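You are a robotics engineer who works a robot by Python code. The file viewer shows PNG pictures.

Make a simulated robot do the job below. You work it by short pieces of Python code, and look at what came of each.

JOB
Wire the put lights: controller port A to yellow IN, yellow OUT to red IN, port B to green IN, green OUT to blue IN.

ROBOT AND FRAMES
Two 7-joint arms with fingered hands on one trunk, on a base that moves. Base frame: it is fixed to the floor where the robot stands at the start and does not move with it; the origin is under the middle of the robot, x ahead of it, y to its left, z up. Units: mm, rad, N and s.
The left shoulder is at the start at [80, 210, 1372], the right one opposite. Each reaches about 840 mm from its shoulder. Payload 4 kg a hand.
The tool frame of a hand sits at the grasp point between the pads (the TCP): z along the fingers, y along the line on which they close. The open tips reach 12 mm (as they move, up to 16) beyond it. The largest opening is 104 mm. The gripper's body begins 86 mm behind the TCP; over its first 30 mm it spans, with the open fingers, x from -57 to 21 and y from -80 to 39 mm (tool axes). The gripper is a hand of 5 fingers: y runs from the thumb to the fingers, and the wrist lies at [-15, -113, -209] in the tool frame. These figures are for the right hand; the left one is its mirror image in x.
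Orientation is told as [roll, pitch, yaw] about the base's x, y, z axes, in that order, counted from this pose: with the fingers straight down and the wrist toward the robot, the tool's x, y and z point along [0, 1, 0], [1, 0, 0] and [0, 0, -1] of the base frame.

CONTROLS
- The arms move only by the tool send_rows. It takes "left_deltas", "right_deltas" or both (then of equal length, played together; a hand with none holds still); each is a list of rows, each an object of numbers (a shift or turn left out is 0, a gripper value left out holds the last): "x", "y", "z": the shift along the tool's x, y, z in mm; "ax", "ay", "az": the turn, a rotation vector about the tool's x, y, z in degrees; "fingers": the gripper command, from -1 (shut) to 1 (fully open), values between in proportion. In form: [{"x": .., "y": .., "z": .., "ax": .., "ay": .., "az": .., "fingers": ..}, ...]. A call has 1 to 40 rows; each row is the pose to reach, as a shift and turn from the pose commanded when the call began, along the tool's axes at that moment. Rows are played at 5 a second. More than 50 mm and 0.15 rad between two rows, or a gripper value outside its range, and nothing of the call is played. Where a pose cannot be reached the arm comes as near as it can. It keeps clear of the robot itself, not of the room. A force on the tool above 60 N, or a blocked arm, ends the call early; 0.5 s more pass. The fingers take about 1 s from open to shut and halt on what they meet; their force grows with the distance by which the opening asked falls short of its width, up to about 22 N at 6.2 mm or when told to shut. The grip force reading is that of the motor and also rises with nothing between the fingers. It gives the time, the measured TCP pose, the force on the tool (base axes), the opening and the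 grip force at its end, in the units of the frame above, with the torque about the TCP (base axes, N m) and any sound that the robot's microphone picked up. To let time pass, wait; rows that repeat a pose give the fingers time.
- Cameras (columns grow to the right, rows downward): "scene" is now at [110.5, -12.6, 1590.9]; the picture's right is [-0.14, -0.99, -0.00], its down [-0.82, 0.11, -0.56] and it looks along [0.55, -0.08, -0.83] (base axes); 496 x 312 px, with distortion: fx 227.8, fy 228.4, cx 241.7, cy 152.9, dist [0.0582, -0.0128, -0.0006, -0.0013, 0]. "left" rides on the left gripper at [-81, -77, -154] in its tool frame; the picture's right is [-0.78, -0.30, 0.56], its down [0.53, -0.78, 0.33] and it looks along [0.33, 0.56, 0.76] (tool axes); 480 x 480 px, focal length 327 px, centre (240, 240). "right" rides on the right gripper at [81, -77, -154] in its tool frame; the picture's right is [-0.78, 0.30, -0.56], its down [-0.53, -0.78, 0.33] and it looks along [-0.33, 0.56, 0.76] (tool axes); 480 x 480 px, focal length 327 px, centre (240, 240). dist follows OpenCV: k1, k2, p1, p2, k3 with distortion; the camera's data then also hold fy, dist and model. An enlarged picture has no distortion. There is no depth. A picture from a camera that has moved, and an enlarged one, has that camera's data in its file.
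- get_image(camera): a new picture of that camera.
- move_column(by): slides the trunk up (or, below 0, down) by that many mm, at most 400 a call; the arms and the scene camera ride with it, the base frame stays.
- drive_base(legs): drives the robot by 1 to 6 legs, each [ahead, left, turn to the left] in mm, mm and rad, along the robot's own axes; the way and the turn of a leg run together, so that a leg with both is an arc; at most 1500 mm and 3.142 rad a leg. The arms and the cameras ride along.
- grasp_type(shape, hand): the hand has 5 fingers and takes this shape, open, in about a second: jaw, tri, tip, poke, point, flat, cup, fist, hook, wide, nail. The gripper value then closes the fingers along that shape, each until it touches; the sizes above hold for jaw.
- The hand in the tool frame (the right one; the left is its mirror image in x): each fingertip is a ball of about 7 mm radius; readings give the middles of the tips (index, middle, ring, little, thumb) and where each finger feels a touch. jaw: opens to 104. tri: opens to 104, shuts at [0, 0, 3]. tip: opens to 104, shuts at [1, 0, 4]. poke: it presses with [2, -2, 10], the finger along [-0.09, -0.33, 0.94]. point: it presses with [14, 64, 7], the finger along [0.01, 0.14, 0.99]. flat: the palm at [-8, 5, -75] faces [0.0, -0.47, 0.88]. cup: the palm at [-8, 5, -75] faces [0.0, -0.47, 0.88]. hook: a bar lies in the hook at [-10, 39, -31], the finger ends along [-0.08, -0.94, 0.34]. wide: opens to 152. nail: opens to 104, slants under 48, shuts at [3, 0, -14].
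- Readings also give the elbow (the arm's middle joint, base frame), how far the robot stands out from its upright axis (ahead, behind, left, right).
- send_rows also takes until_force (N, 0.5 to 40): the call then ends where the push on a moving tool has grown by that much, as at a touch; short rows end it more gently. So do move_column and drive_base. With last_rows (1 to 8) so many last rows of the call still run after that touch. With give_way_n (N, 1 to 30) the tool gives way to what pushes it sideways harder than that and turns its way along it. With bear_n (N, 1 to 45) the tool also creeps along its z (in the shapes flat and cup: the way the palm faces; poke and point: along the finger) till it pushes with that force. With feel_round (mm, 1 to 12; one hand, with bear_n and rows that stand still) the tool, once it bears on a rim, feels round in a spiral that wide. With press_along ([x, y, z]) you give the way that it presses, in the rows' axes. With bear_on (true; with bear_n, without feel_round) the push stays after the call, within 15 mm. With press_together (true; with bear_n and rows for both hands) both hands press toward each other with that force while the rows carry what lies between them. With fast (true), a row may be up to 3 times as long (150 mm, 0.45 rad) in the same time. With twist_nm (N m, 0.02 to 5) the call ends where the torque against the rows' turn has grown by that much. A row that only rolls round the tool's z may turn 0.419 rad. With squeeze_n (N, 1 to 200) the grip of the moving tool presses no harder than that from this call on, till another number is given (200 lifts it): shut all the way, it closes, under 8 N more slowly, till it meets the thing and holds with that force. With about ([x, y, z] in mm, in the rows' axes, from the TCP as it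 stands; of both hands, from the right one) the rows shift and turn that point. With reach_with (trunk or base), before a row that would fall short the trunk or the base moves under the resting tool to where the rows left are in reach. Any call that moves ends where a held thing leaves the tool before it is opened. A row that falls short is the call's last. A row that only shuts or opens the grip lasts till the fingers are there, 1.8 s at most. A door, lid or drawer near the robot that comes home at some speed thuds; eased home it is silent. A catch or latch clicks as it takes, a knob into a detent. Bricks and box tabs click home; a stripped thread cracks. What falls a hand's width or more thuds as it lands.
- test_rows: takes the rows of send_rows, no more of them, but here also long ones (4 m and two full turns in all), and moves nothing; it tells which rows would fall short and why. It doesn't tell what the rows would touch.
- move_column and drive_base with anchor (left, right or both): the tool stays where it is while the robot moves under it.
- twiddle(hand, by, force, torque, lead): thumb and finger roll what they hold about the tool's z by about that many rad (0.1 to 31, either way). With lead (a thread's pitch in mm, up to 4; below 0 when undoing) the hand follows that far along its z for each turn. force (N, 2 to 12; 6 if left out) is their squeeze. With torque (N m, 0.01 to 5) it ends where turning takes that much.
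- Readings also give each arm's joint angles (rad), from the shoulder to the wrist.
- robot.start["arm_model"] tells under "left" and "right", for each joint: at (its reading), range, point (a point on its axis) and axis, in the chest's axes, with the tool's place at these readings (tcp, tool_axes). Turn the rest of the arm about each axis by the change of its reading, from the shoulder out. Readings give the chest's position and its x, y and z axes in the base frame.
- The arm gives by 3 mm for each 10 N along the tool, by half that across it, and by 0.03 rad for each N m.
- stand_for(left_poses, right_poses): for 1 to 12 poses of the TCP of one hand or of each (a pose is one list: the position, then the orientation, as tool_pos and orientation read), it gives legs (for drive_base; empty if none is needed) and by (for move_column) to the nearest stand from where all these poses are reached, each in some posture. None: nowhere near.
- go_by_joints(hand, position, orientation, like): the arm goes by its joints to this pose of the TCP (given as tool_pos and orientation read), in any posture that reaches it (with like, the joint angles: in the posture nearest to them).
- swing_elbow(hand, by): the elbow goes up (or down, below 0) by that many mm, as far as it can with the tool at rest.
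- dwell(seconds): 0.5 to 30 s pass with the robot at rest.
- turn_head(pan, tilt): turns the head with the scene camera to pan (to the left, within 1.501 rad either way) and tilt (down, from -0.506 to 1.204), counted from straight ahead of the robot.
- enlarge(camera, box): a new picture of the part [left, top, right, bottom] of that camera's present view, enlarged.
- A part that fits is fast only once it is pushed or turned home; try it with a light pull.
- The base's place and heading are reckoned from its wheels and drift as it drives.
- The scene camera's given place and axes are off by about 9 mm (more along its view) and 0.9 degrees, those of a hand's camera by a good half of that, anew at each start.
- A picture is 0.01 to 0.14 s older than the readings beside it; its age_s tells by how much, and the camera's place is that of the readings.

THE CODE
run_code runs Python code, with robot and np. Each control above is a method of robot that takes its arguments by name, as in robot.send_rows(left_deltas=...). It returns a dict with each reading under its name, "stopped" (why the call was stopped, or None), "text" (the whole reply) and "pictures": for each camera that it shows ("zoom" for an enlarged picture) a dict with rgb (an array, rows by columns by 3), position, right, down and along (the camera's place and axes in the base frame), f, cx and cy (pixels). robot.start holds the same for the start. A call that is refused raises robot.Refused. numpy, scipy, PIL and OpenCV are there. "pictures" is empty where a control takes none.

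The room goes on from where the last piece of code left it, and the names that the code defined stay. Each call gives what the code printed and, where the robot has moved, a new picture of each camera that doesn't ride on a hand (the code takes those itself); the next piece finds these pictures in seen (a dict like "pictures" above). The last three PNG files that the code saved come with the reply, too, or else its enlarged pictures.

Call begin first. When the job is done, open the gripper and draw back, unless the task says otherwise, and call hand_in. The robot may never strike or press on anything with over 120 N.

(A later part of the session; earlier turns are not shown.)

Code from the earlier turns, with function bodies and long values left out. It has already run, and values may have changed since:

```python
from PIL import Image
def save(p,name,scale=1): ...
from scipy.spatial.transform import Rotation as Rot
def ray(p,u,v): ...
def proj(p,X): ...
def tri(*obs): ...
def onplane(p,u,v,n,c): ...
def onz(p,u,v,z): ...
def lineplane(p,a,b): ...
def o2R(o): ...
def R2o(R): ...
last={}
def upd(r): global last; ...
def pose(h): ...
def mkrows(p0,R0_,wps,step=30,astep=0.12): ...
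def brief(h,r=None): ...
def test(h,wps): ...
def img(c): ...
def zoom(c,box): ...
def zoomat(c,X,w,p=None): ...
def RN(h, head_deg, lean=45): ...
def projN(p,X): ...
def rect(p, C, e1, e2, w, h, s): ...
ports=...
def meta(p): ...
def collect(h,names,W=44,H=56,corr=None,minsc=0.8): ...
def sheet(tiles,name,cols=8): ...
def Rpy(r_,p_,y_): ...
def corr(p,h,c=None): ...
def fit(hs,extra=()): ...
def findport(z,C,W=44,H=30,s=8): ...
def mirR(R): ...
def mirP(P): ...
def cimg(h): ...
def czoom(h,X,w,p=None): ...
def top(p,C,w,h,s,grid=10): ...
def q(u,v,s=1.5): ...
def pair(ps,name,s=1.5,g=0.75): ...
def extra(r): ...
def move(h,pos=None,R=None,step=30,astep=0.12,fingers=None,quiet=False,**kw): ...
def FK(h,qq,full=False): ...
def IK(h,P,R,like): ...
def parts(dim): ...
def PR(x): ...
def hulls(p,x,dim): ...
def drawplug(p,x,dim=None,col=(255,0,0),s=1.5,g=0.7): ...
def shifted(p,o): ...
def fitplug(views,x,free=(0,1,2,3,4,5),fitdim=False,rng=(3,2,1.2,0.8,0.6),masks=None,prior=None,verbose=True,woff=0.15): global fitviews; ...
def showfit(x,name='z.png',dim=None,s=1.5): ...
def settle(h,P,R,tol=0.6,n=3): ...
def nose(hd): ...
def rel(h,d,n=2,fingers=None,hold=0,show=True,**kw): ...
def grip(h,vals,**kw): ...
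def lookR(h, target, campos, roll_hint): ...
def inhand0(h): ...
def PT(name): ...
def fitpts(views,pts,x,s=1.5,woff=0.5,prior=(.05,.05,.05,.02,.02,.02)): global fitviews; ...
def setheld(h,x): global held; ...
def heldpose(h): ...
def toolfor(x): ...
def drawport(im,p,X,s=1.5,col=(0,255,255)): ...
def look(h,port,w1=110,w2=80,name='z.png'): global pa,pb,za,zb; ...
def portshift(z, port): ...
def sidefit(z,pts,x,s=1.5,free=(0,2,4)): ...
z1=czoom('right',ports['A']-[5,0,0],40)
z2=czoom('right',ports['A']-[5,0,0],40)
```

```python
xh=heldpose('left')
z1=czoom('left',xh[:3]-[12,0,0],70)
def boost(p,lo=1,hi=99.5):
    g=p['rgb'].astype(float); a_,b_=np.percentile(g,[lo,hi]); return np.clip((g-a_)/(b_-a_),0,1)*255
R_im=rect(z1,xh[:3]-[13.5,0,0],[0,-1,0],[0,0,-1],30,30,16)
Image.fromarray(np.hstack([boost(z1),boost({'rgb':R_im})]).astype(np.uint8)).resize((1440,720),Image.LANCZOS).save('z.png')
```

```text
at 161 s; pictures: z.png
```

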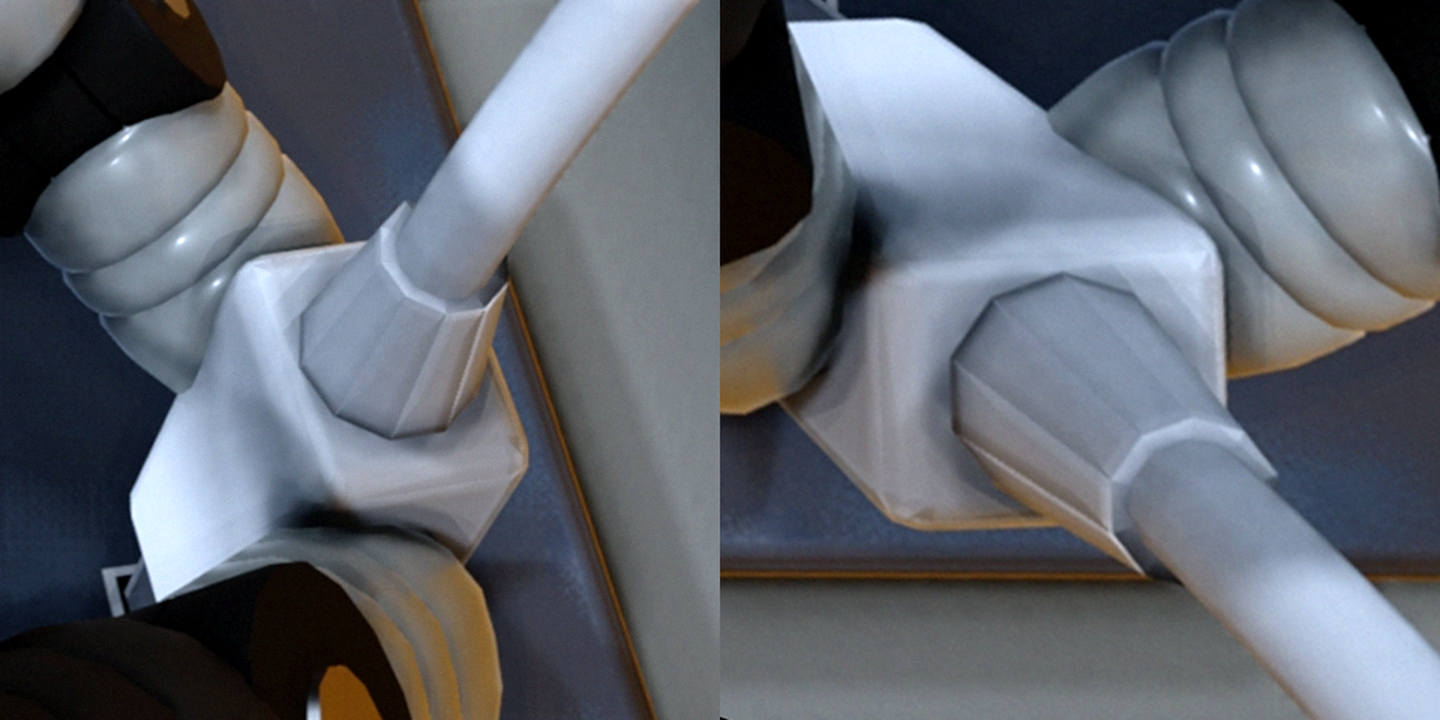

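```python
def relrot(h,d,rv_deg,about,n=2,hold=2,**kw):
    p0,R0_=pose(h); Rw=Rot.from_rotvec(np.radians(rv_deg)).as_matrix()
    P=np.array(about)+Rw@(p0-about)+np.array(d,float); R=Rw@R0_
    rows=mkrows(p0,R0_,[(P,R)],max(0.01,np.linalg.norm(P-p0)/n),0.04); rows+=[rows[-1]]*hold
    r=upd(robot.send_rows(**{h+'_deltas':rows},**kw)); ex=extra(r)
    if ex: print(ex)
    brief(h); print('   mean',r.get(h+'_mean force')); return r
def push(h,N,feel=None,n=10,**kw):
    p0,R0_=pose(h); al=[float(v) for v in R0_.T@[1,0,0]]
    if feel: kw['feel_round']=feel
    r=upd(robot.send_rows(**{h+'_deltas':[{'x':0.0}]*n},bear_n=N,press_along=al,**kw)); print(extra(r))
    brief(h); print('   tips',r[h+'_fingertips'][0],r[h+'_fingertips'][4],'touch',r.get(h+'_touch'),'mean',r.get(h+'_mean force')); return r
relrot('left',[0,-0.7,0.8],[2,0,0],ports['A'])
push('left',14,feel=2)
look('left','A')
```

```text
left t 161.8 pos [616.6, -4.5, 949.0] ori [ 41.4  -1.5 -90.1] F [-0.2, -1.7, -0.6] gap 14.8 gf 21.4 stop None
   q [0.347, 1.754, -2.185, 1.422, 1.178, -0.077, -0.208] elbow [351.1, 324.6, 1277.0]
   mean [-1.19, -0.78, -0.12]
['the left tool went since the first touch: [6.6, -0.8, 0.3]', 'heard: snap', 'stopped in row 10 (left hand): it sank and bears again, or is held from two sides; the commanded pose is now the measured one']
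left t 175.6 pos [626.6, -6.7, 948.4] ori [ 40.   -0.5 -88.4] F [-5.3, 1.3, -1.2] gap 14.8 gf 22.0 stop stopped in row 10 (left hand): it sank and bears again, or is held from two sides; the commanded pose is now the measured one
   q [0.213, 1.862, -2.381, 1.36, 1.286, 0.023, -0.099] elbow [354.7, 284.5, 1309.6]
   tips [-0.8, 10.7, 2.9] [0.0, -12.5, 2.8] touch [[-1.9, 7.8, 3.2], None, None, None, [-0.7, -6.8, 2.0]] mean [-6.63, 0.6, -0.13]
held [631.7  -6.7 944.6   1.5  -1.3   3.1]
at 176 s; pictures: scene, z.png
```

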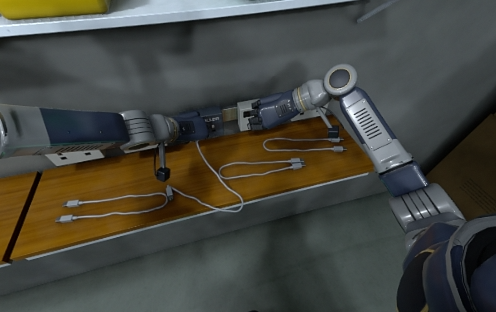

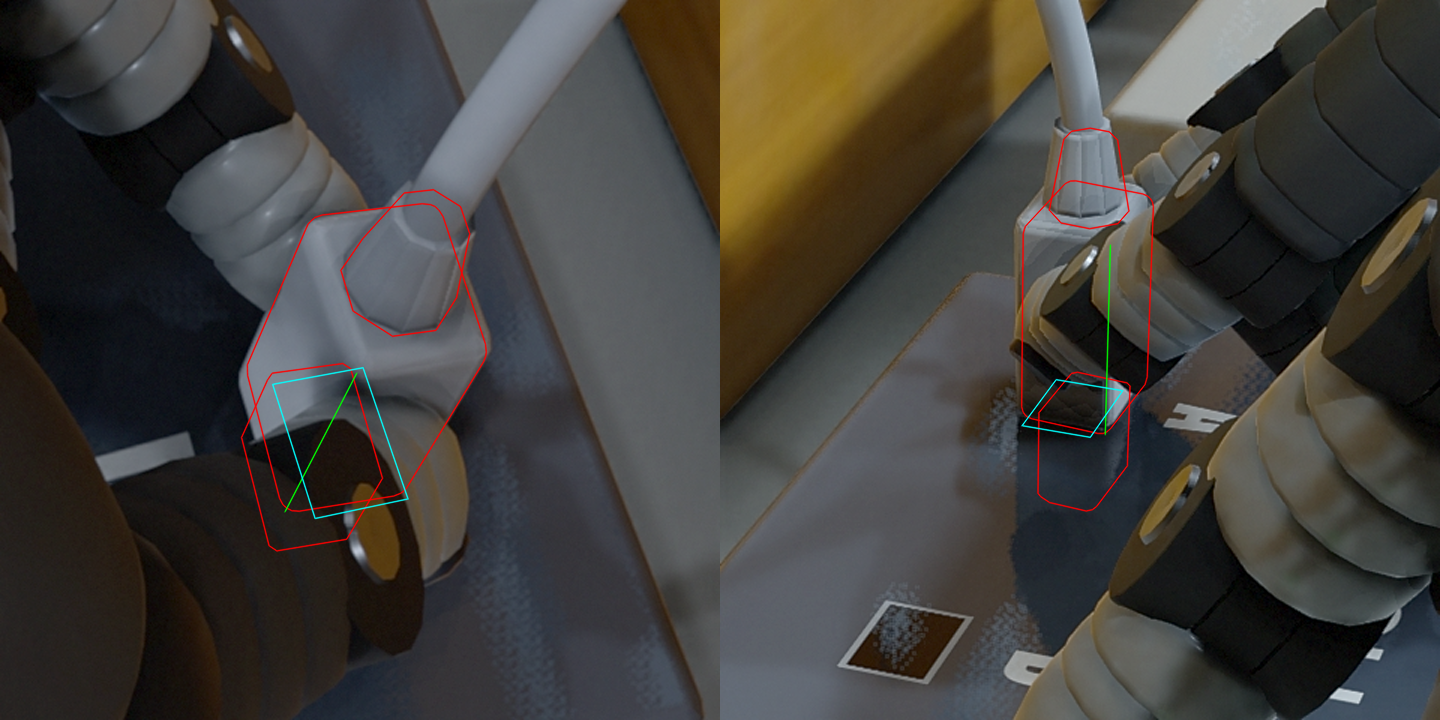

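```python
r=rel('left',[-3.5,0,0],n=3,hold=3)
r=rel('left',[-1.5,0,0],n=2,hold=3)
z1=czoom('right',ports['A']-[5,0,0],50); pair([z1],'z.png',1.5,0.6)
```

```text
left t 176.8 pos [626.8, -7.0, 947.9] ori [ 40.1  -0.6 -88.3] F [-1.3, 1.0, 0.4] gap 14.8 gf 21.8 stop None
   q [0.234, 1.845, -2.346, 1.365, 1.272, 0.0, -0.117] elbow [354.2, 290.0, 1307.9]
   tips [-0.8, 11.8, 3.1] [0.6, -11.4, 1.6] touch [[-1.3, 8.2, 2.8], None, None, None, [1.2, -7.1, 1.6]] mean [-2.31, 0.36, 0.46]
left t 177.9 pos [626.4, -6.8, 948.0] ori [ 40.1  -0.6 -88.3] F [1.5, 1.1, -1.4] gap 14.4 gf 21.9 stop None
   q [0.244, 1.841, -2.33, 1.372, 1.265, -0.01, -0.122] elbow [352.8, 293.0, 1305.9]
   tips [-0.8, 11.8, 3.1] [0.6, -11.4, 1.6] touch [[-1.1, 7.6, 3.2], None, None, None, [0.7, -7.2, 1.5]] mean [1.48, 0.48, -0.94]
at 178 s; pictures: scene, z.png
```

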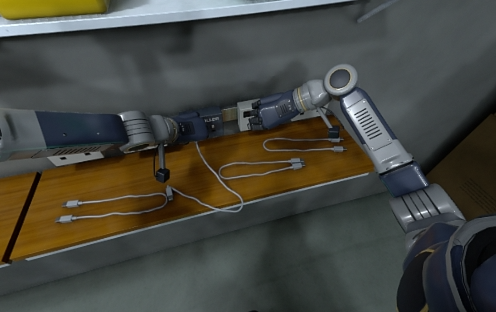

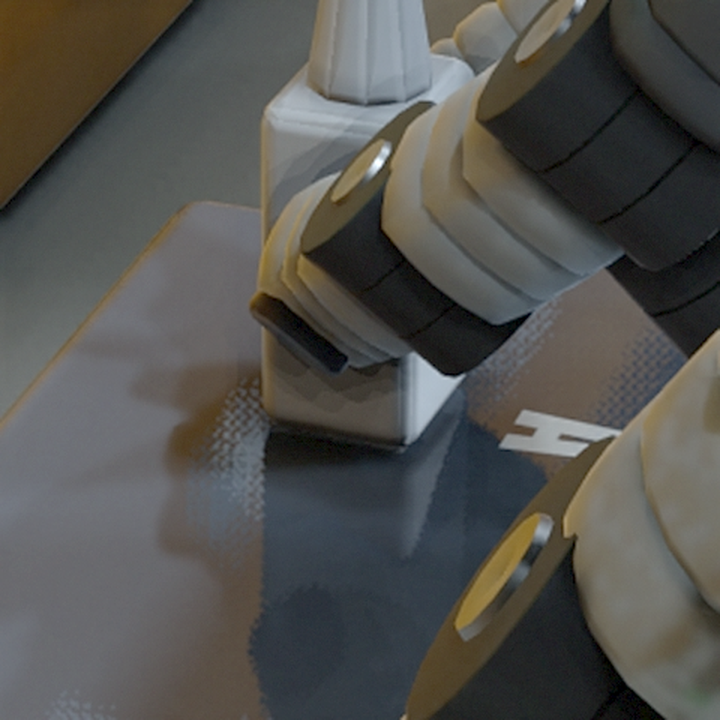

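```python
r=rel('left',[-1.0,0,0],n=1,hold=3)
z1=czoom('right',ports['A']-[5,0,0],50)
r=rel('left',[8,0,0],n=6,hold=2,until_force=18)
z2=czoom('right',ports['A']-[5,0,0],50); pair([z1,z2],'z.png',1.5,0.6)
```

```text
left t 178.8 pos [626.5, -6.8, 947.4] ori [ 40.2  -0.5 -88.2] F [3.2, 1.2, 0.7] gap 13.7 gf 21.8 stop None
   q [0.257, 1.829, -2.307, 1.377, 1.253, -0.026, -0.133] elbow [350.9, 293.5, 1300.2]
   tips [-0.8, 11.8, 3.1] [0.6, -11.4, 1.6] touch [[-0.1, 7.6, 2.9], None, None, None, [0.7, -7.4, 2.2]] mean [3.39, 0.02, 0.13]
left t 180.6 pos [626.3, -6.3, 950.0] ori [ 40.   -0.6 -88.4] F [-7.5, 1.7, 1.0] gap 13.8 gf 21.3 stop None
   q [0.194, 1.876, -2.416, 1.351, 1.293, 0.049, -0.077] elbow [353.0, 278.9, 1316.7]
   tips [-1.3, 10.5, 3.1] [-1.2, -11.9, 1.9] touch [[-0.5, 8.2, 3.3], None, None, None, [-0.4, -7.3, 2.0]] mean [-6.72, 1.78, 0.99]
at 181 s; pictures: scene, z.png
```

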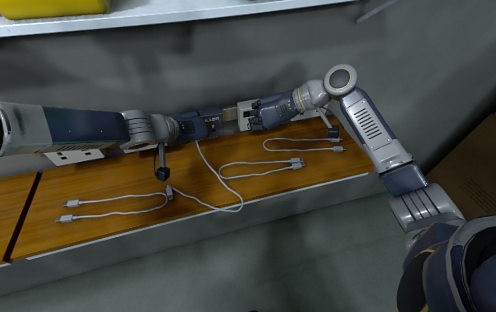

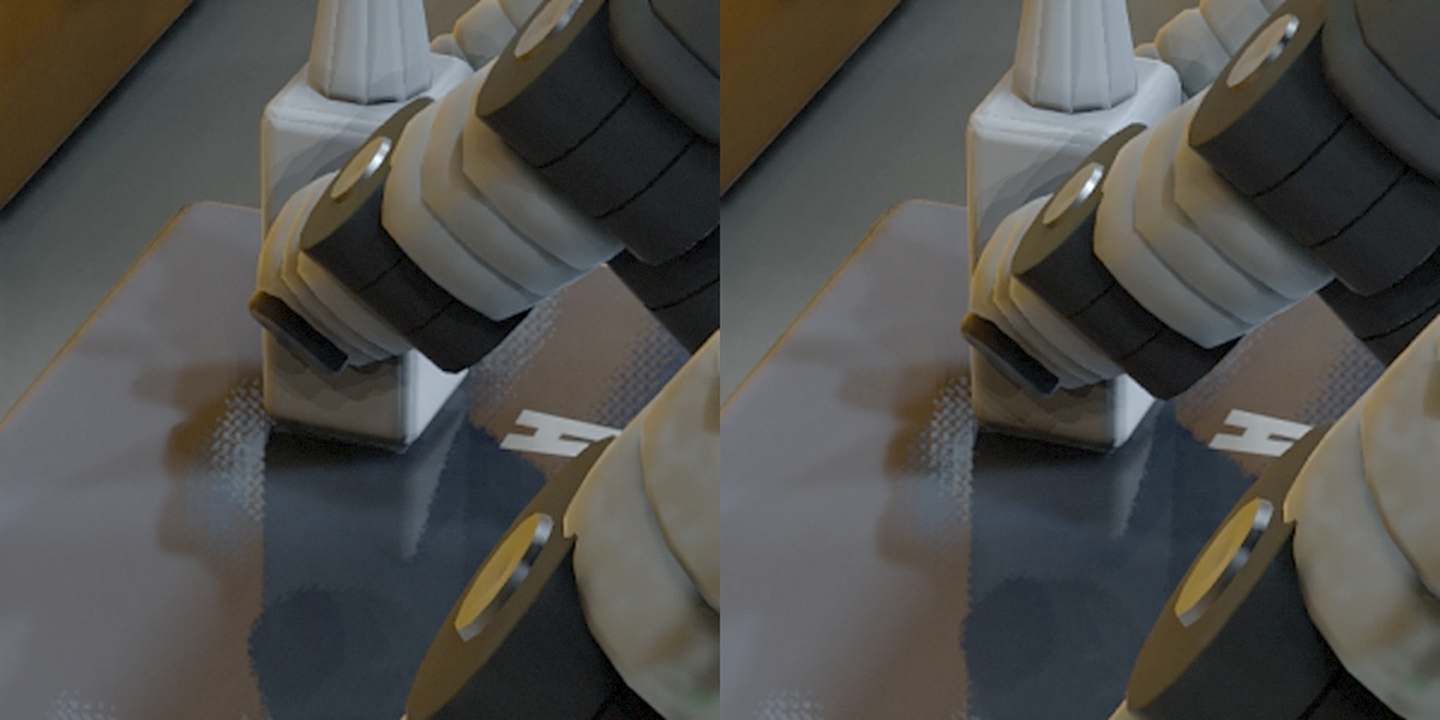

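```python
rel('left',[-5,0,0],n=2,hold=1)
grip('left',[-0.7,-0.55,-0.4,-0.35,-0.35])
p0,R0_=pose('left')
move('left',p0+[-25,0,35],step=10)
move('left',[570,80,1010],RN('left',30,25))
move('left',[560,180,990],RN('left',40,10)); upd(robot.dwell(seconds=0.5))
pa=cimg('left'); pb=cimg('right')
pair([pa,pb],'f.png')
Image.fromarray(top(pa,[520,60,867],300,240,4,20)).save('t.png')
```

```text
left t 181.3 pos [627.0, -7.5, 949.2] ori [ 40.   -0.4 -88.3] F [-1.5, 0.3, 0.4] gap 13.8 gf 22.4 stop None
   q [0.229, 1.852, -2.354, 1.365, 1.278, 0.005, -0.113] elbow [356.0, 289.7, 1307.2]
   tips [-0.4, 12.2, 1.8] [-0.5, -12.4, 1.7] touch [[-0.2, 8.0, 2.8], None, None, None, [0.1, -7.2, 1.7]] mean None
left t 183.4 pos [626.8, -7.5, 948.9] ori [ 40.   -0.4 -88.3] F [0.3, 0.0, 0.3] gap 32.2 gf 0.1 stop None
   q [0.232, 1.848, -2.347, 1.367, 1.276, 0.002, -0.117] elbow [352.4, 288.4, 1305.3]
   tips [-0.2, 23.4, 3.7] [0.7, -25.4, 3.4] touch None mean [-0.57, 0.17, 0.27]
left t 184.8 pos [601.9, -6.6, 983.7] ori [ 40.1  -0.5 -88.4] F [-0.1, 1.5, 1.1] gap 32.3 gf 0.1 stop None
   q [0.325, 1.916, -2.22, 1.51, 1.237, -0.101, -0.099] elbow [338.0, 315.9, 1325.3]
left t 186.7 pos [571.1, 80.4, 1006.9] ori [ 24.8  -0.2 -60.1] F [0.0, 0.6, -0.4] gap 32.3 gf 0.2 stop None
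   q [0.614, 1.838, -1.843, 1.674, 1.293, -0.635, 0.113] elbow [303.6, 389.9, 1297.9]
left t 188.1 pos [559.0, 178.2, 991.5] ori [ 10.4  -0.2 -50. ] F [0.0, -0.7, -0.7] gap 32.3 gf 0.0 stop None
   q [0.899, 1.686, -1.735, 1.607, 1.632, -0.733, -0.216] elbow [251.8, 453.3, 1253.6]
at 189 s; pictures: scene, f.png, t.png
```

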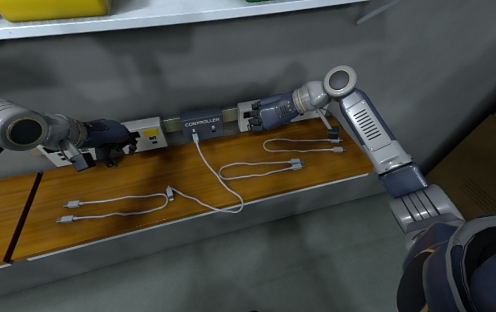

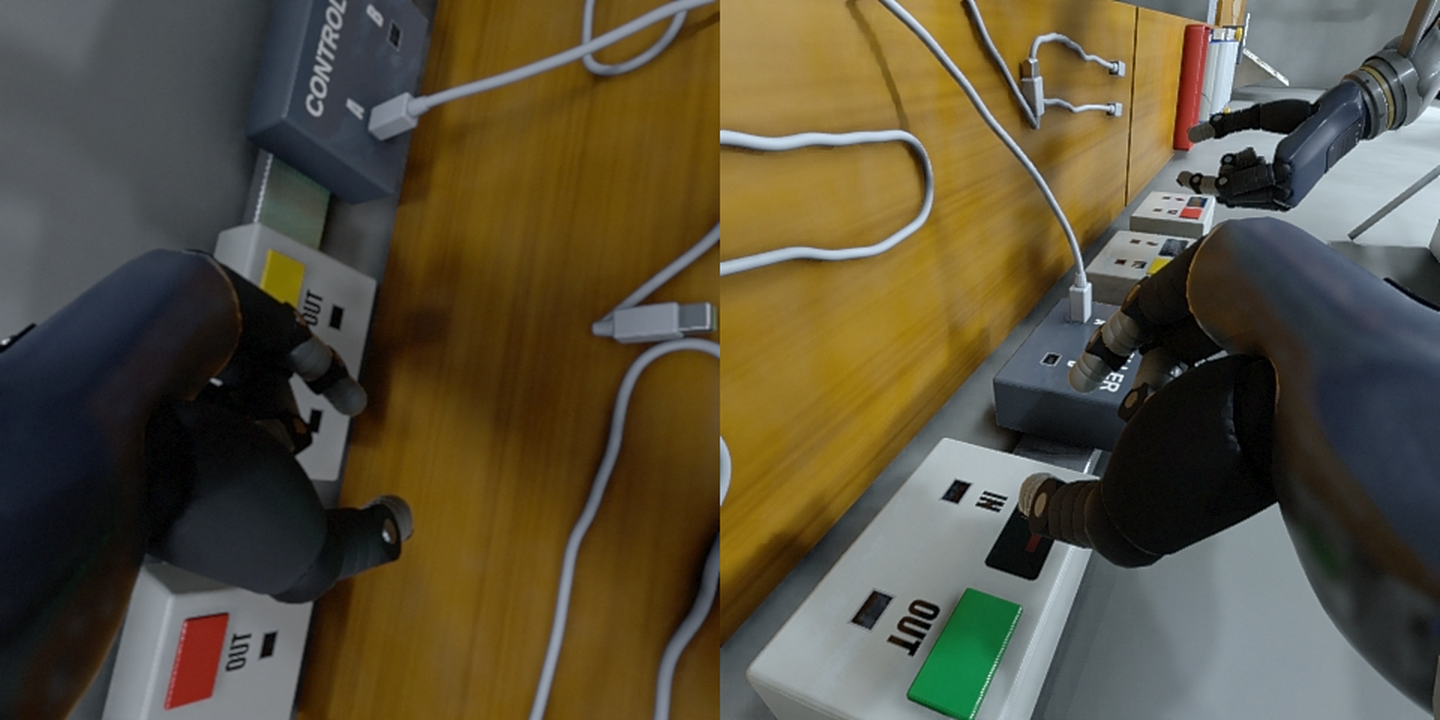

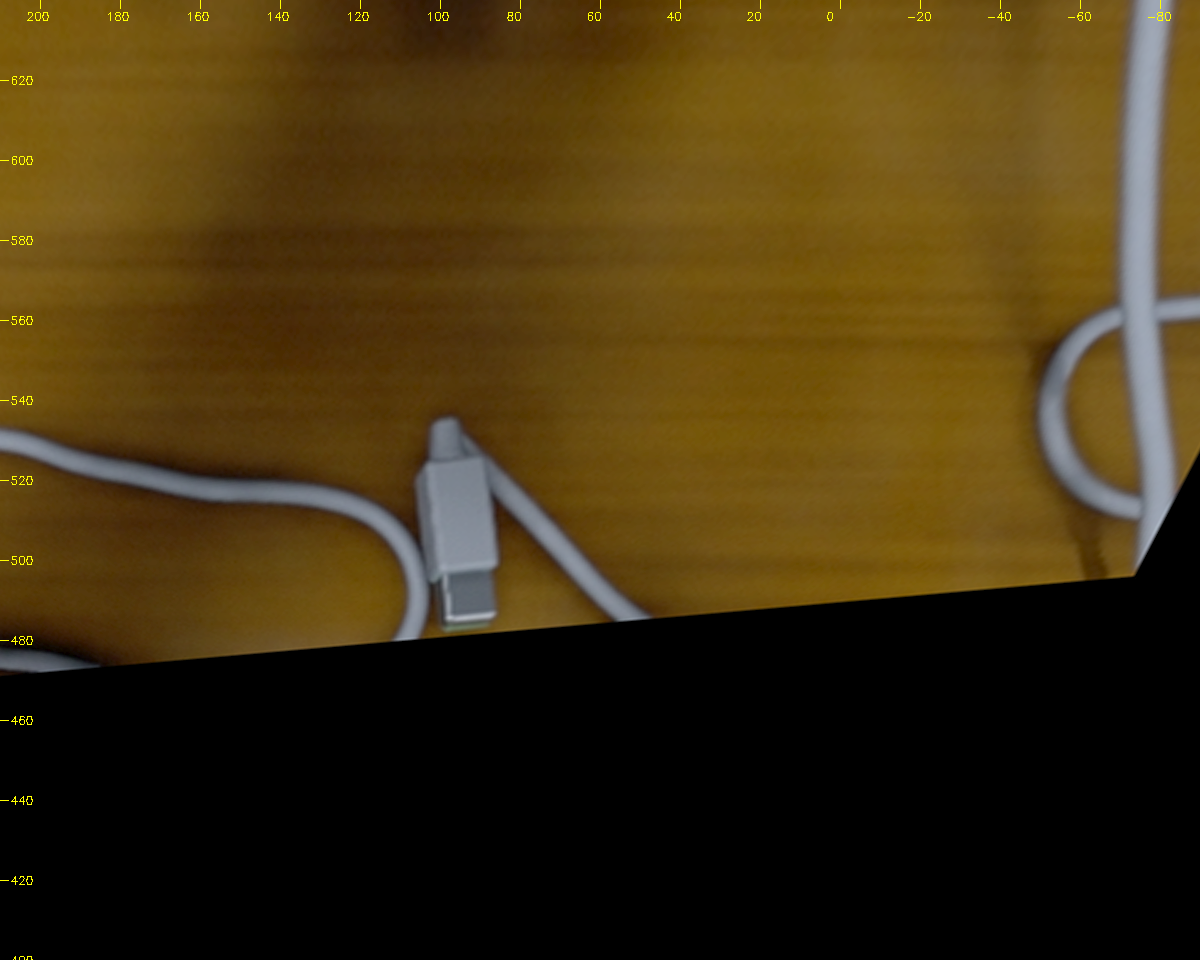

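```python
r=upd(robot.swing_elbow(hand='left',by=-170)); print(extra(r)); brief('left')
move('right',[540,-330,1010],RN('right',10,40))
move('left',[515,105,940],Rpy(0,0,5),fingers=-0.9); upd(robot.dwell(seconds=0.5)); print(last['left_fingertips'])
pa=cimg('left'); za=czoom('left',[510,95,867],120,pa)
x=fitplug([za],[512,95,867,185,0,0],free=(0,1,3))
pair([pa,drawplug(za,x,s=1,g=1)],'z.png')
print(test('left',[([512,95,880],Rpy(0,0,5)),([545,86,880],Rpy(0,0,-60)),([545,86,880],Rpy(0,0,-125))]))
```

```text
[]
left t 190.0 pos [558.6, 178.4, 991.5] ori [ 10.4  -0.2 -50. ] F [-1.0, -0.6, -1.0] gap 32.3 gf 0.1 stop None
   q [0.836, 1.15, -1.176, 1.609, 1.155, -1.274, -0.328] elbow [247.5, 426.1, 1084.0]
right t 191.5 pos [542.3, -329.8, 1010.7] ori [-40.3  -0.2 100.2] F [-0.2, -0.5, -0.2] gap 36.9 gf 0.2 stop None
   q [1.126, 1.0, -0.873, 1.375, 1.618, -1.557, -1.948] elbow [173.2, -437.6, 1038.3]
left t 193.6 pos [513.8, 106.0, 939.9] ori [-0.2 -0.1  5.3] F [0.3, 0.6, 0.0] gap 4.9 gf 0.0 stop None
   q [0.578, 0.937, -1.285, 1.819, 0.407, -1.618, 1.0] elbow [267.9, 358.5, 1029.3]
[[-0.9, 9.4, 3.4], [8.7, -3.5, -46.4], [25.4, -6.7, -54.8], [36.2, -7.8, -62.3], [0.6, -10.2, 3.3]]
plug [510.1  95.9 867.  186.8   0.    0. ] n 88 med 0.1 off [0. 0.] 
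every row is in reach
left fingertips at the last pose, as now bent (base frame): [[539.0, 79.0, 877.0], [555.0, 84.0, 928.0], [570.0, 78.0, 936.0], [580.0, 72.0, 943.0], [551.0, 94.0, 878.0]]
at 194 s; pictures: scene, z.png
```

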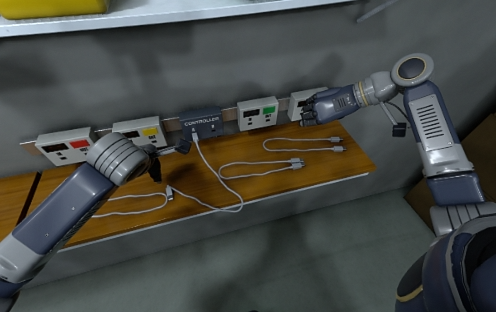

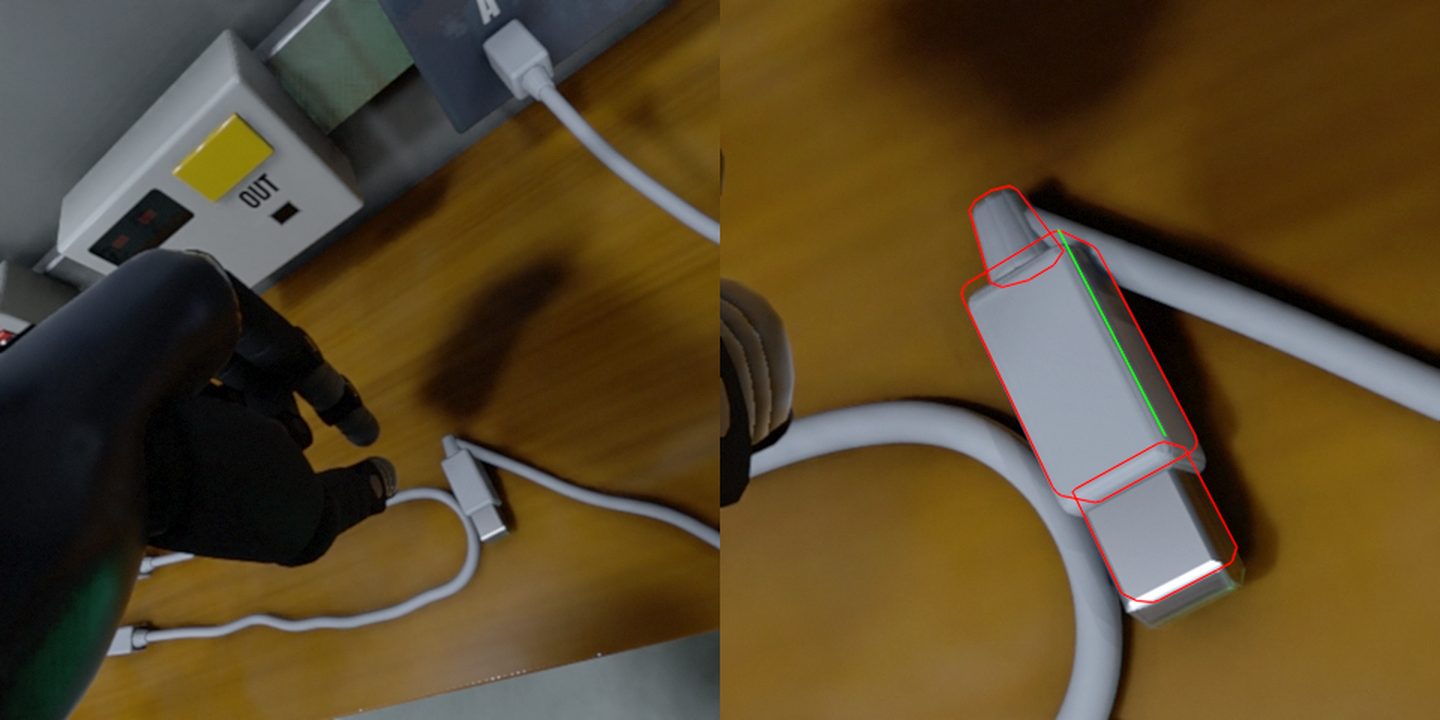

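```python
Rv=Rpy(0,0,7)
move('left',[509,96.3,900],Rv,fingers=-0.93,step=10); settle('left',np.array([509,96.3,892]),Rv)
r=move('left',[509,96.3,878],Rv,step=1.5,until_force=2.5); print(r.get('left_touch'),r['left_fingertips'])
pa=cimg('left'); za=czoom('left',[510,95,870],130,pa)
pair([pa,za],'z.png')
```

```text
left t 195.5 pos [509.1, 96.6, 900.7] ori [0.1 0.4 7. ] F [-0.2, 0.2, 0.1] gap 4.3 gf 0.0 stop None
   q [0.571, 0.852, -1.353, 1.777, 0.302, -1.566, 1.051] elbow [255.2, 347.8, 1012.3]
left t 197.8 pos [508.5, 97.3, 895.6] ori [0.2 0.1 7.1] F [0.1, -0.1, 0.7] gap 4.3 gf 0.1 stop None
   q [0.578, 0.846, -1.374, 1.768, 0.291, -1.55, 1.063] elbow [253.7, 346.1, 1009.8]
["stopped in row 9 (left hand): the force on the tool changed by as much as was asked; the commanded pose now lies on the row's line, as far along as the tool got"]
left t 200.2 pos [510.2, 95.9, 886.3] ori [0.2 0.1 7.1] F [-0.2, -0.3, 1.5] gap 4.0 gf 0.1 stop stopped in row 9 (left hand): the force on the tool changed by as much as was asked; the commanded pose now lies on the row's line, as far along as the tool got
   q [0.583, 0.826, -1.389, 1.756, 0.271, -1.525, 1.063] elbow [251.4, 345.6, 1006.5]
[[-4.5, 9.8, 13.0], None, None, None, [-3.1, -12.7, 11.8]] [[-0.9, 7.4, 4.0], [8.7, -3.5, -46.4], [25.4, -6.7, -54.8], [36.2, -7.8, -62.3], [0.3, -8.6, 2.9]]
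at 200 s; pictures: scene, z.png
```

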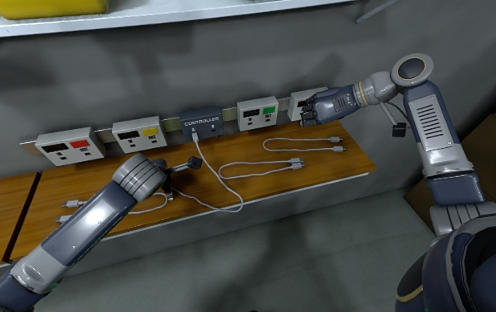

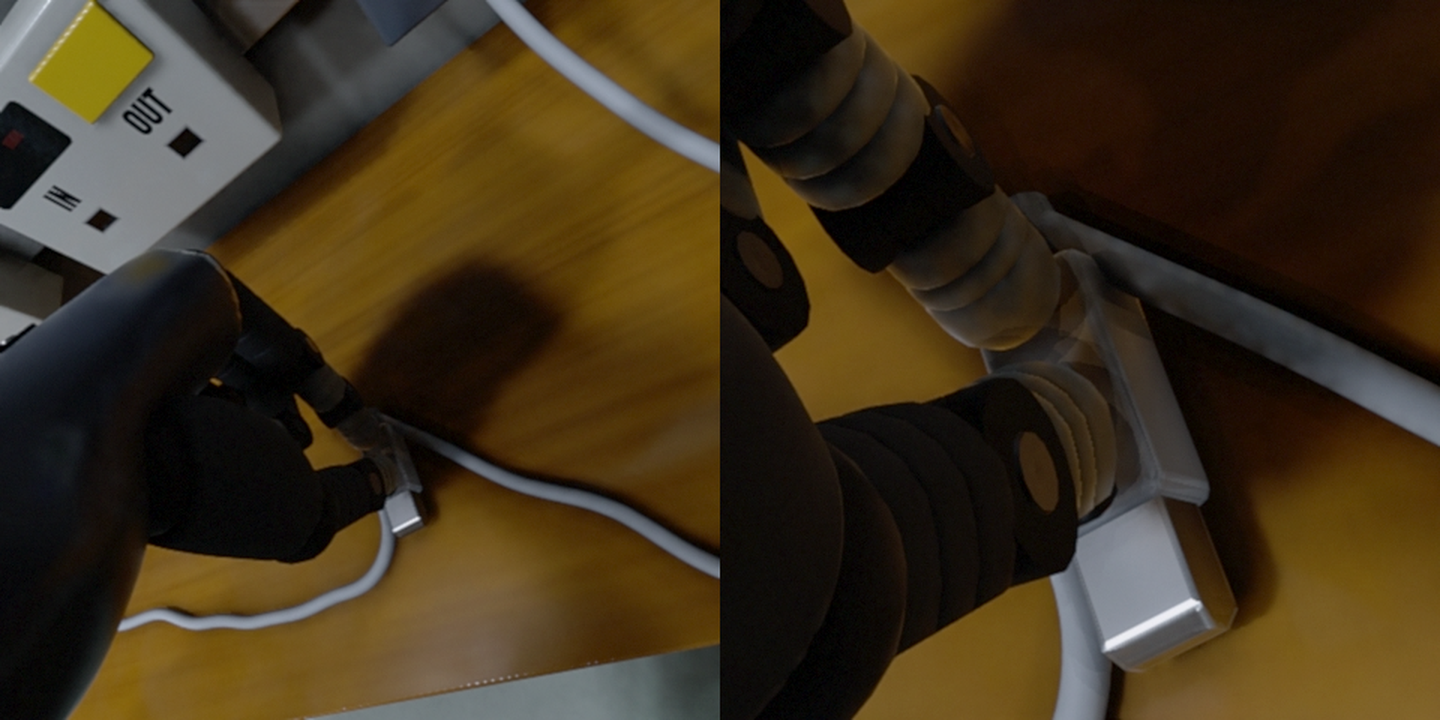

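```python
p0,R0_=pose('left')
r=move('left',p0+[32,-8,0],R0_,step=3,bear_n=3); print(r.get('left_touch'))
pa=cimg('left'); za=czoom('left',pose('left')[0]-[0,0,15],130,pa)
pair([pa,za],'z.png')
```

```text
left t 202.8 pos [541.2, 87.5, 884.3] ori [0.  0.  7.2] F [0.1, 0.3, 0.9] gap 4.7 gf 0.1 stop None
   q [0.497, 0.867, -1.326, 1.627, 0.297, -1.468, 1.047] elbow [270.6, 334.9, 1016.4]
[None, None, None, None, [3.6, -11.3, 12.3]]
at 203 s; pictures: scene, z.png
```

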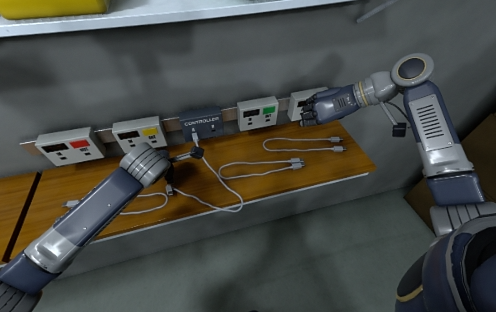

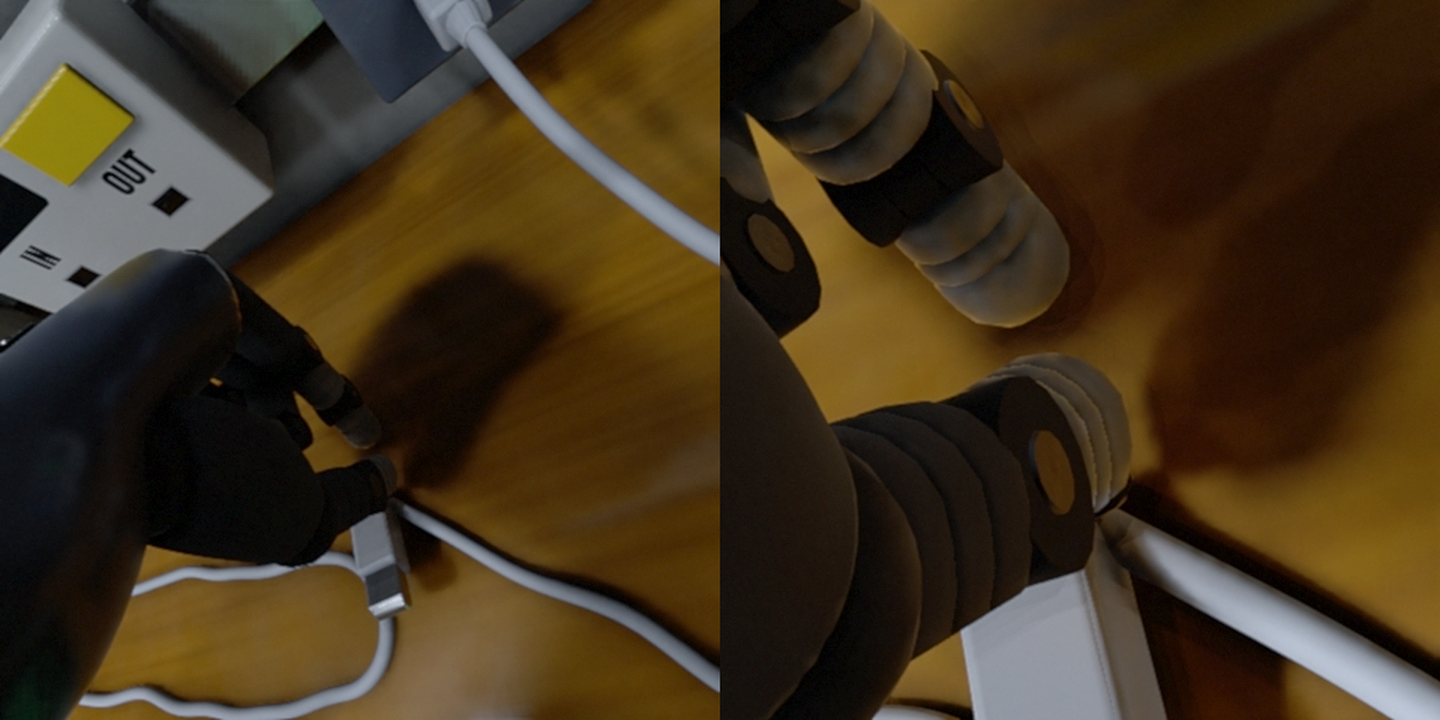

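```python
p0,R0_=pose('left')
move('left',p0+[0,0,12],R0_,step=3)
move('left',[515,105,935],Rv,step=12,fingers=0.3); upd(robot.dwell(seconds=1))
pa=cimg('left'); za=czoom('left',[510,95,867],130,pa)
x=fitplug([za],[509,95,867,185,0,0],free=(0,1,3),rng=(5,3,2,1.2,0.8))
pair([pa,drawplug(za,x,s=1,g=1)],'z.png'); print(last['left_fingertips'])
```

```text
left t 204.3 pos [539.1, 87.0, 894.5] ori [-0.1 -0.1  7.2] F [0.1, 0.0, 0.3] gap 4.7 gf 0.0 stop None
   q [0.492, 0.883, -1.309, 1.644, 0.311, -1.496, 1.042] elbow [274.0, 336.2, 1019.7]
left t 205.8 pos [518.3, 105.7, 934.6] ori [-0.1 -0.1  6.8] F [-0.7, -0.3, 0.5] gap 68.8 gf 0.0 stop None
   q [0.562, 0.922, -1.278, 1.799, 0.377, -1.62, 1.012] elbow [268.5, 351.5, 1026.2]
plug [512.   96.5 867.  189.1   0.    0. ] n 75 med 0.24 off [0. 0.] 
[[-0.4, 40.3, 4.1], [8.7, -3.5, -46.4], [25.4, -6.7, -54.8], [36.2, -7.8, -62.3], [0.0, -42.3, 3.0]]
at 207 s; pictures: scene, z.png
```

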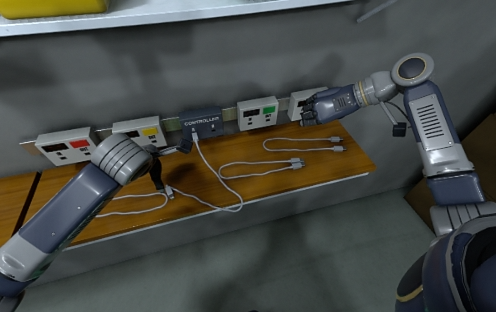

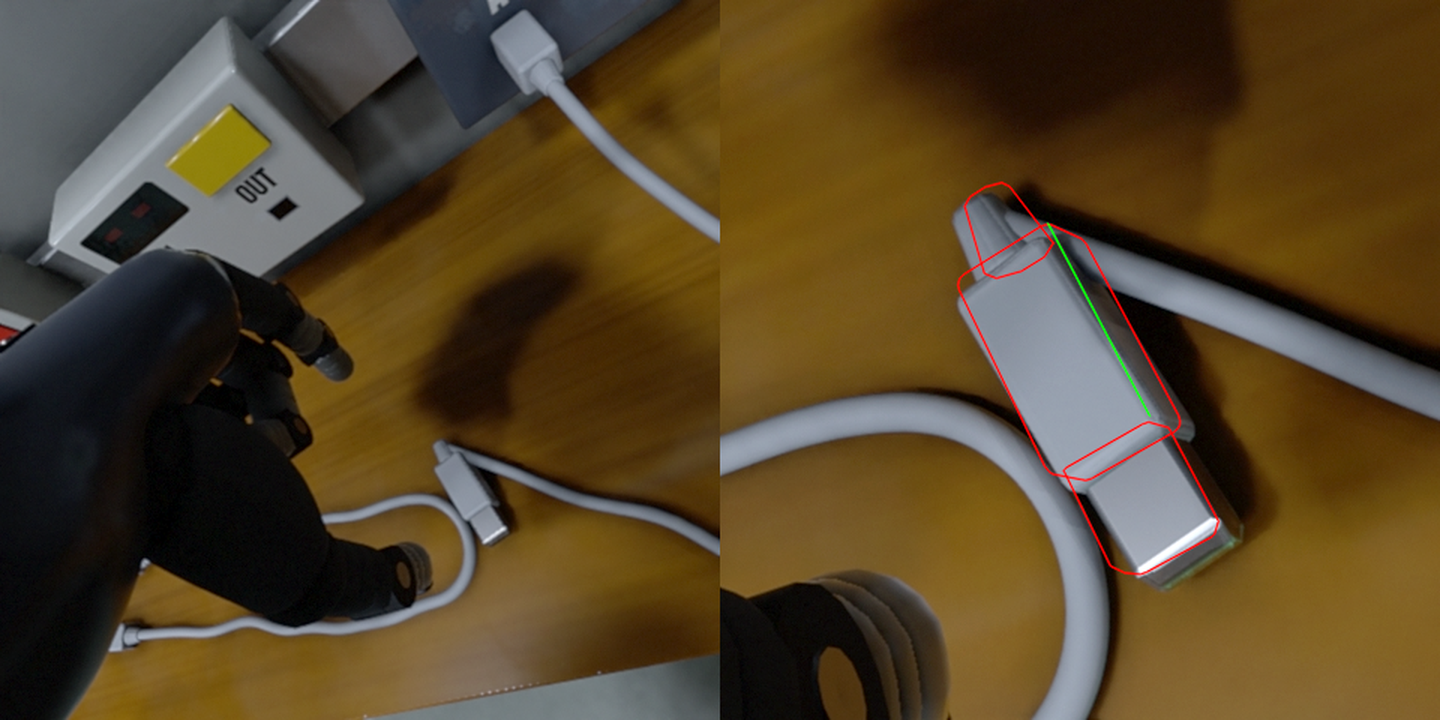

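```python
x=fitplug([za],[510,96,867.5,190,2,-5],free=(0,1,3,4,5),rng=(3,2,1.2,0.8)); 
n=nose(x[3]); mid=x[:3]+n*1.7; print(mid)
Rg=RN('left',x[3]-90,45); G=mid-2.3*nose(x[3]-90); G[2]=0
move('left',G+[0,0,920],Rg,fingers=0.2)
settle('left',G+[0,0,884],Rg)
pa=cimg('left'); za=czoom('left',x[:3],170,pa)
x2=fitplug([za],x,free=(0,1,3),rng=(3,2,1.2,0.8))
pair([pa,drawplug(za,x2,s=1,g=1)],'z.png'); print(last['left_fingertips'])
```

```text
plug [511.7  96.7 867.5 187.3 -23.5 -34.3] n 46 med 0.04 off [0. 0.] 
[510.   96.5 867.5]
left t 208.6 pos [508.3, 92.7, 921.4] ori [45.3  0.2  7.3] F [-0.4, 0.0, 0.4] gap 64.1 gf 0.1 stop None
   q [0.03, 1.216, -1.616, 1.344, 0.421, -2.016, 1.047] elbow [360.3, 238.6, 1111.3]
left t 211.2 pos [510.4, 93.6, 884.7] ori [45.2  0.4  7.4] F [-0.7, 0.1, 0.3] gap 64.1 gf 0.1 stop None
   q [0.014, 1.166, -1.66, 1.272, 0.403, -1.943, 1.084] elbow [354.6, 233.6, 1095.2]
plug [514.2  96.2 867.5 175.8 -23.5 -34.3] n 35 med 0.19 off [0. 0.] 
[[-0.3, 38.2, 3.5], [8.7, -3.5, -46.4], [25.4, -6.7, -54.8], [36.2, -7.8, -62.3], [0.6, -38.5, 2.9]]
at 211 s; pictures: scene, z.png
```

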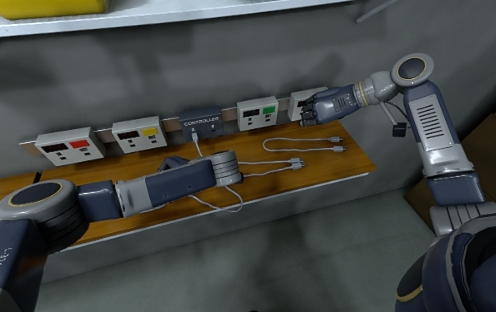

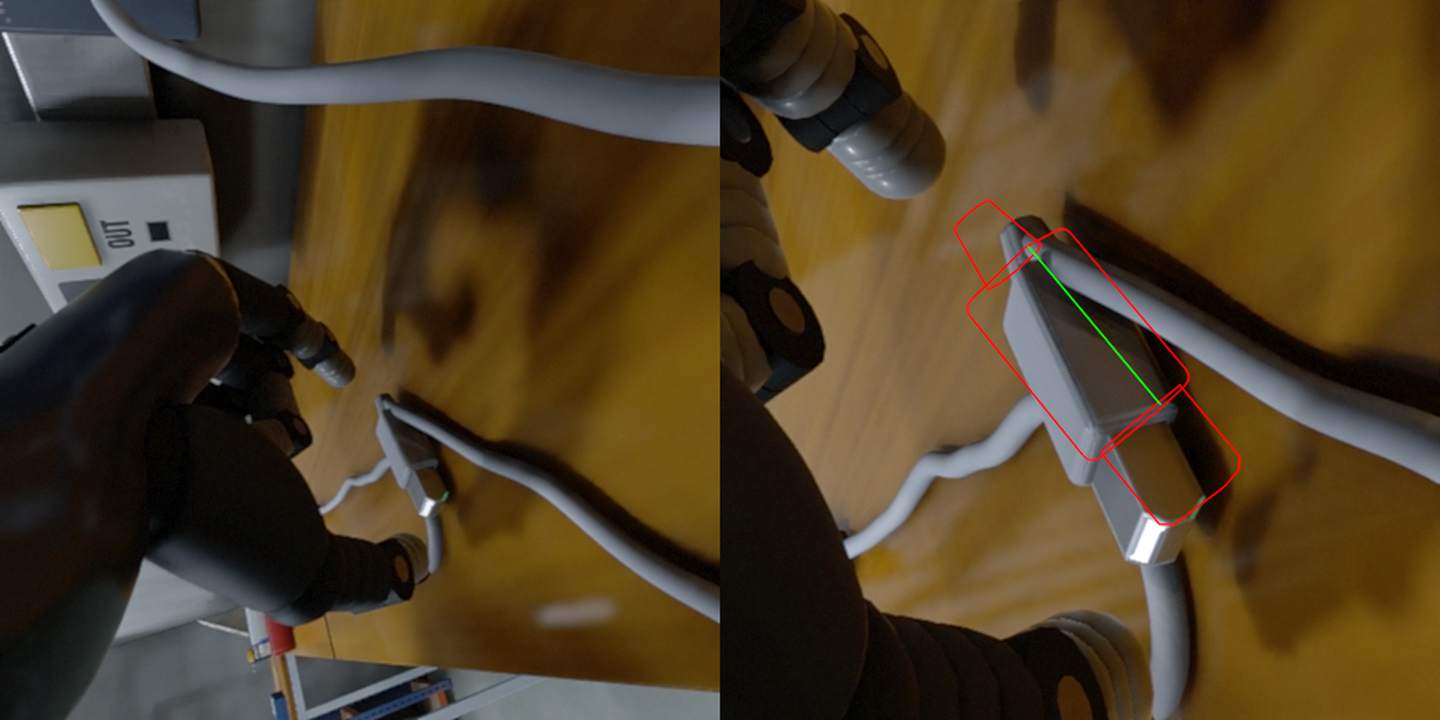

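```python
x2=fitplug([za],[510,96,867,189,0,0],free=(0,1,3),rng=(3,2,1.2,0.8))
x3=fitpts([za],[dict(b=(305,228),tul=(1170-720,520-0),fur=(1080-720,478))][:0]+[dict(b=(305,228))],x2) if False else x2
showfit(x2)
```

```text
plug [511.2  98.3 867.  195.    0.    0. ] n 72 med 0.08 off [0. 0.]
at 211 s; pictures: z.png
```

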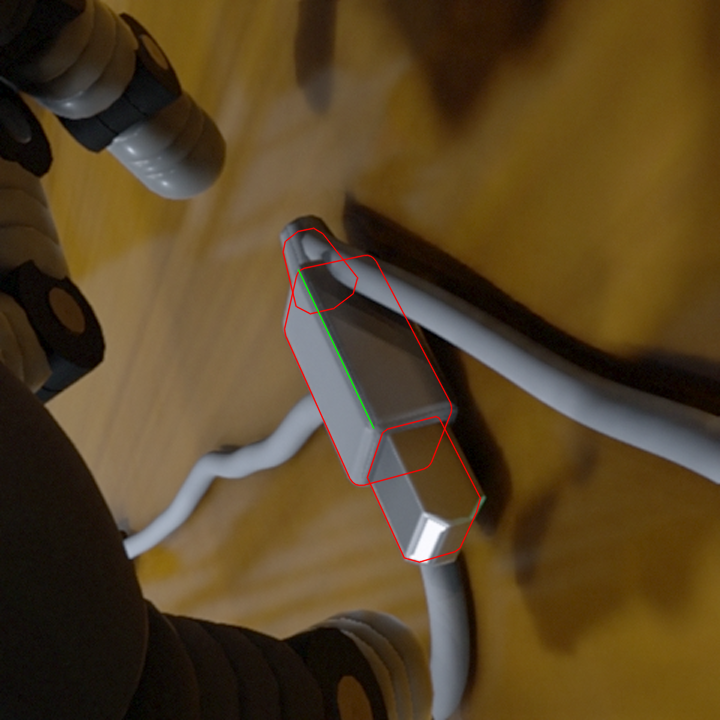

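```python
hd=192; Rg=RN('left',hd-90,45); G=np.array([509.3,97.2,0])-2.3*nose(hd-90)
settle('left',G+[0,0,880],Rg)
r=move('left',G+[0,0,870],Rg,step=1.5,until_force=2.5); print(r.get('left_touch'))
pa=cimg('left'); z1=czoom('left',x2[:3],170,pa)
grip('left',[0.1,0.0,-0.1,-0.2,-0.3,-0.4,-0.5,-0.5,-0.5],squeeze_n=8)
pa=cimg('left'); z2=czoom('left',x2[:3],170,pa)
pair([z1,z2],'z.png')
```

```text
left t 213.5 pos [509.2, 94.8, 880.5] ori [45.3  0.1 12.1] F [0.5, -0.7, -0.2] gap 64.1 gf 0.0 stop None
   q [-0.019, 1.152, -1.628, 1.201, 0.41, -1.974, 1.117] elbow [353.1, 225.5, 1093.9]
["stopped in row 8 (left hand): the force on the tool changed by as much as was asked; the commanded pose now lies on the row's line, as far along as the tool got"]
left t 216.0 pos [510.2, 94.0, 870.2] ori [44.9  0.  11.8] F [0.5, 1.1, 1.0] gap 64.1 gf 0.1 stop stopped in row 8 (left hand): the force on the tool changed by as much as was asked; the commanded pose now lies on the row's line, as far along as the tool got
   q [-0.019, 1.134, -1.634, 1.189, 0.396, -1.946, 1.124] elbow [350.9, 223.2, 1084.3]
[[-2.6, 42.4, 12.1], None, None, None, [-1.8, -44.0, 12.1]]
left t 218.1 pos [510.3, 93.9, 869.9] ori [44.8  0.1 11.7] F [-1.0, -1.0, 1.1] gap 46.0 gf 7.9 stop None
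   q [-0.019, 1.134, -1.634, 1.189, 0.396, -1.946, 1.126] elbow [349.8, 224.9, 1084.6]
   tips [0.4, 29.2, 4.5] [1.2, -32.3, 2.7] touch [[0.0, 24.7, 4.4], None, None, None, [0.3, -25.6, 4.0]] mean [0.36, -0.16, 1.44]
at 218 s; pictures: scene, z.png
```

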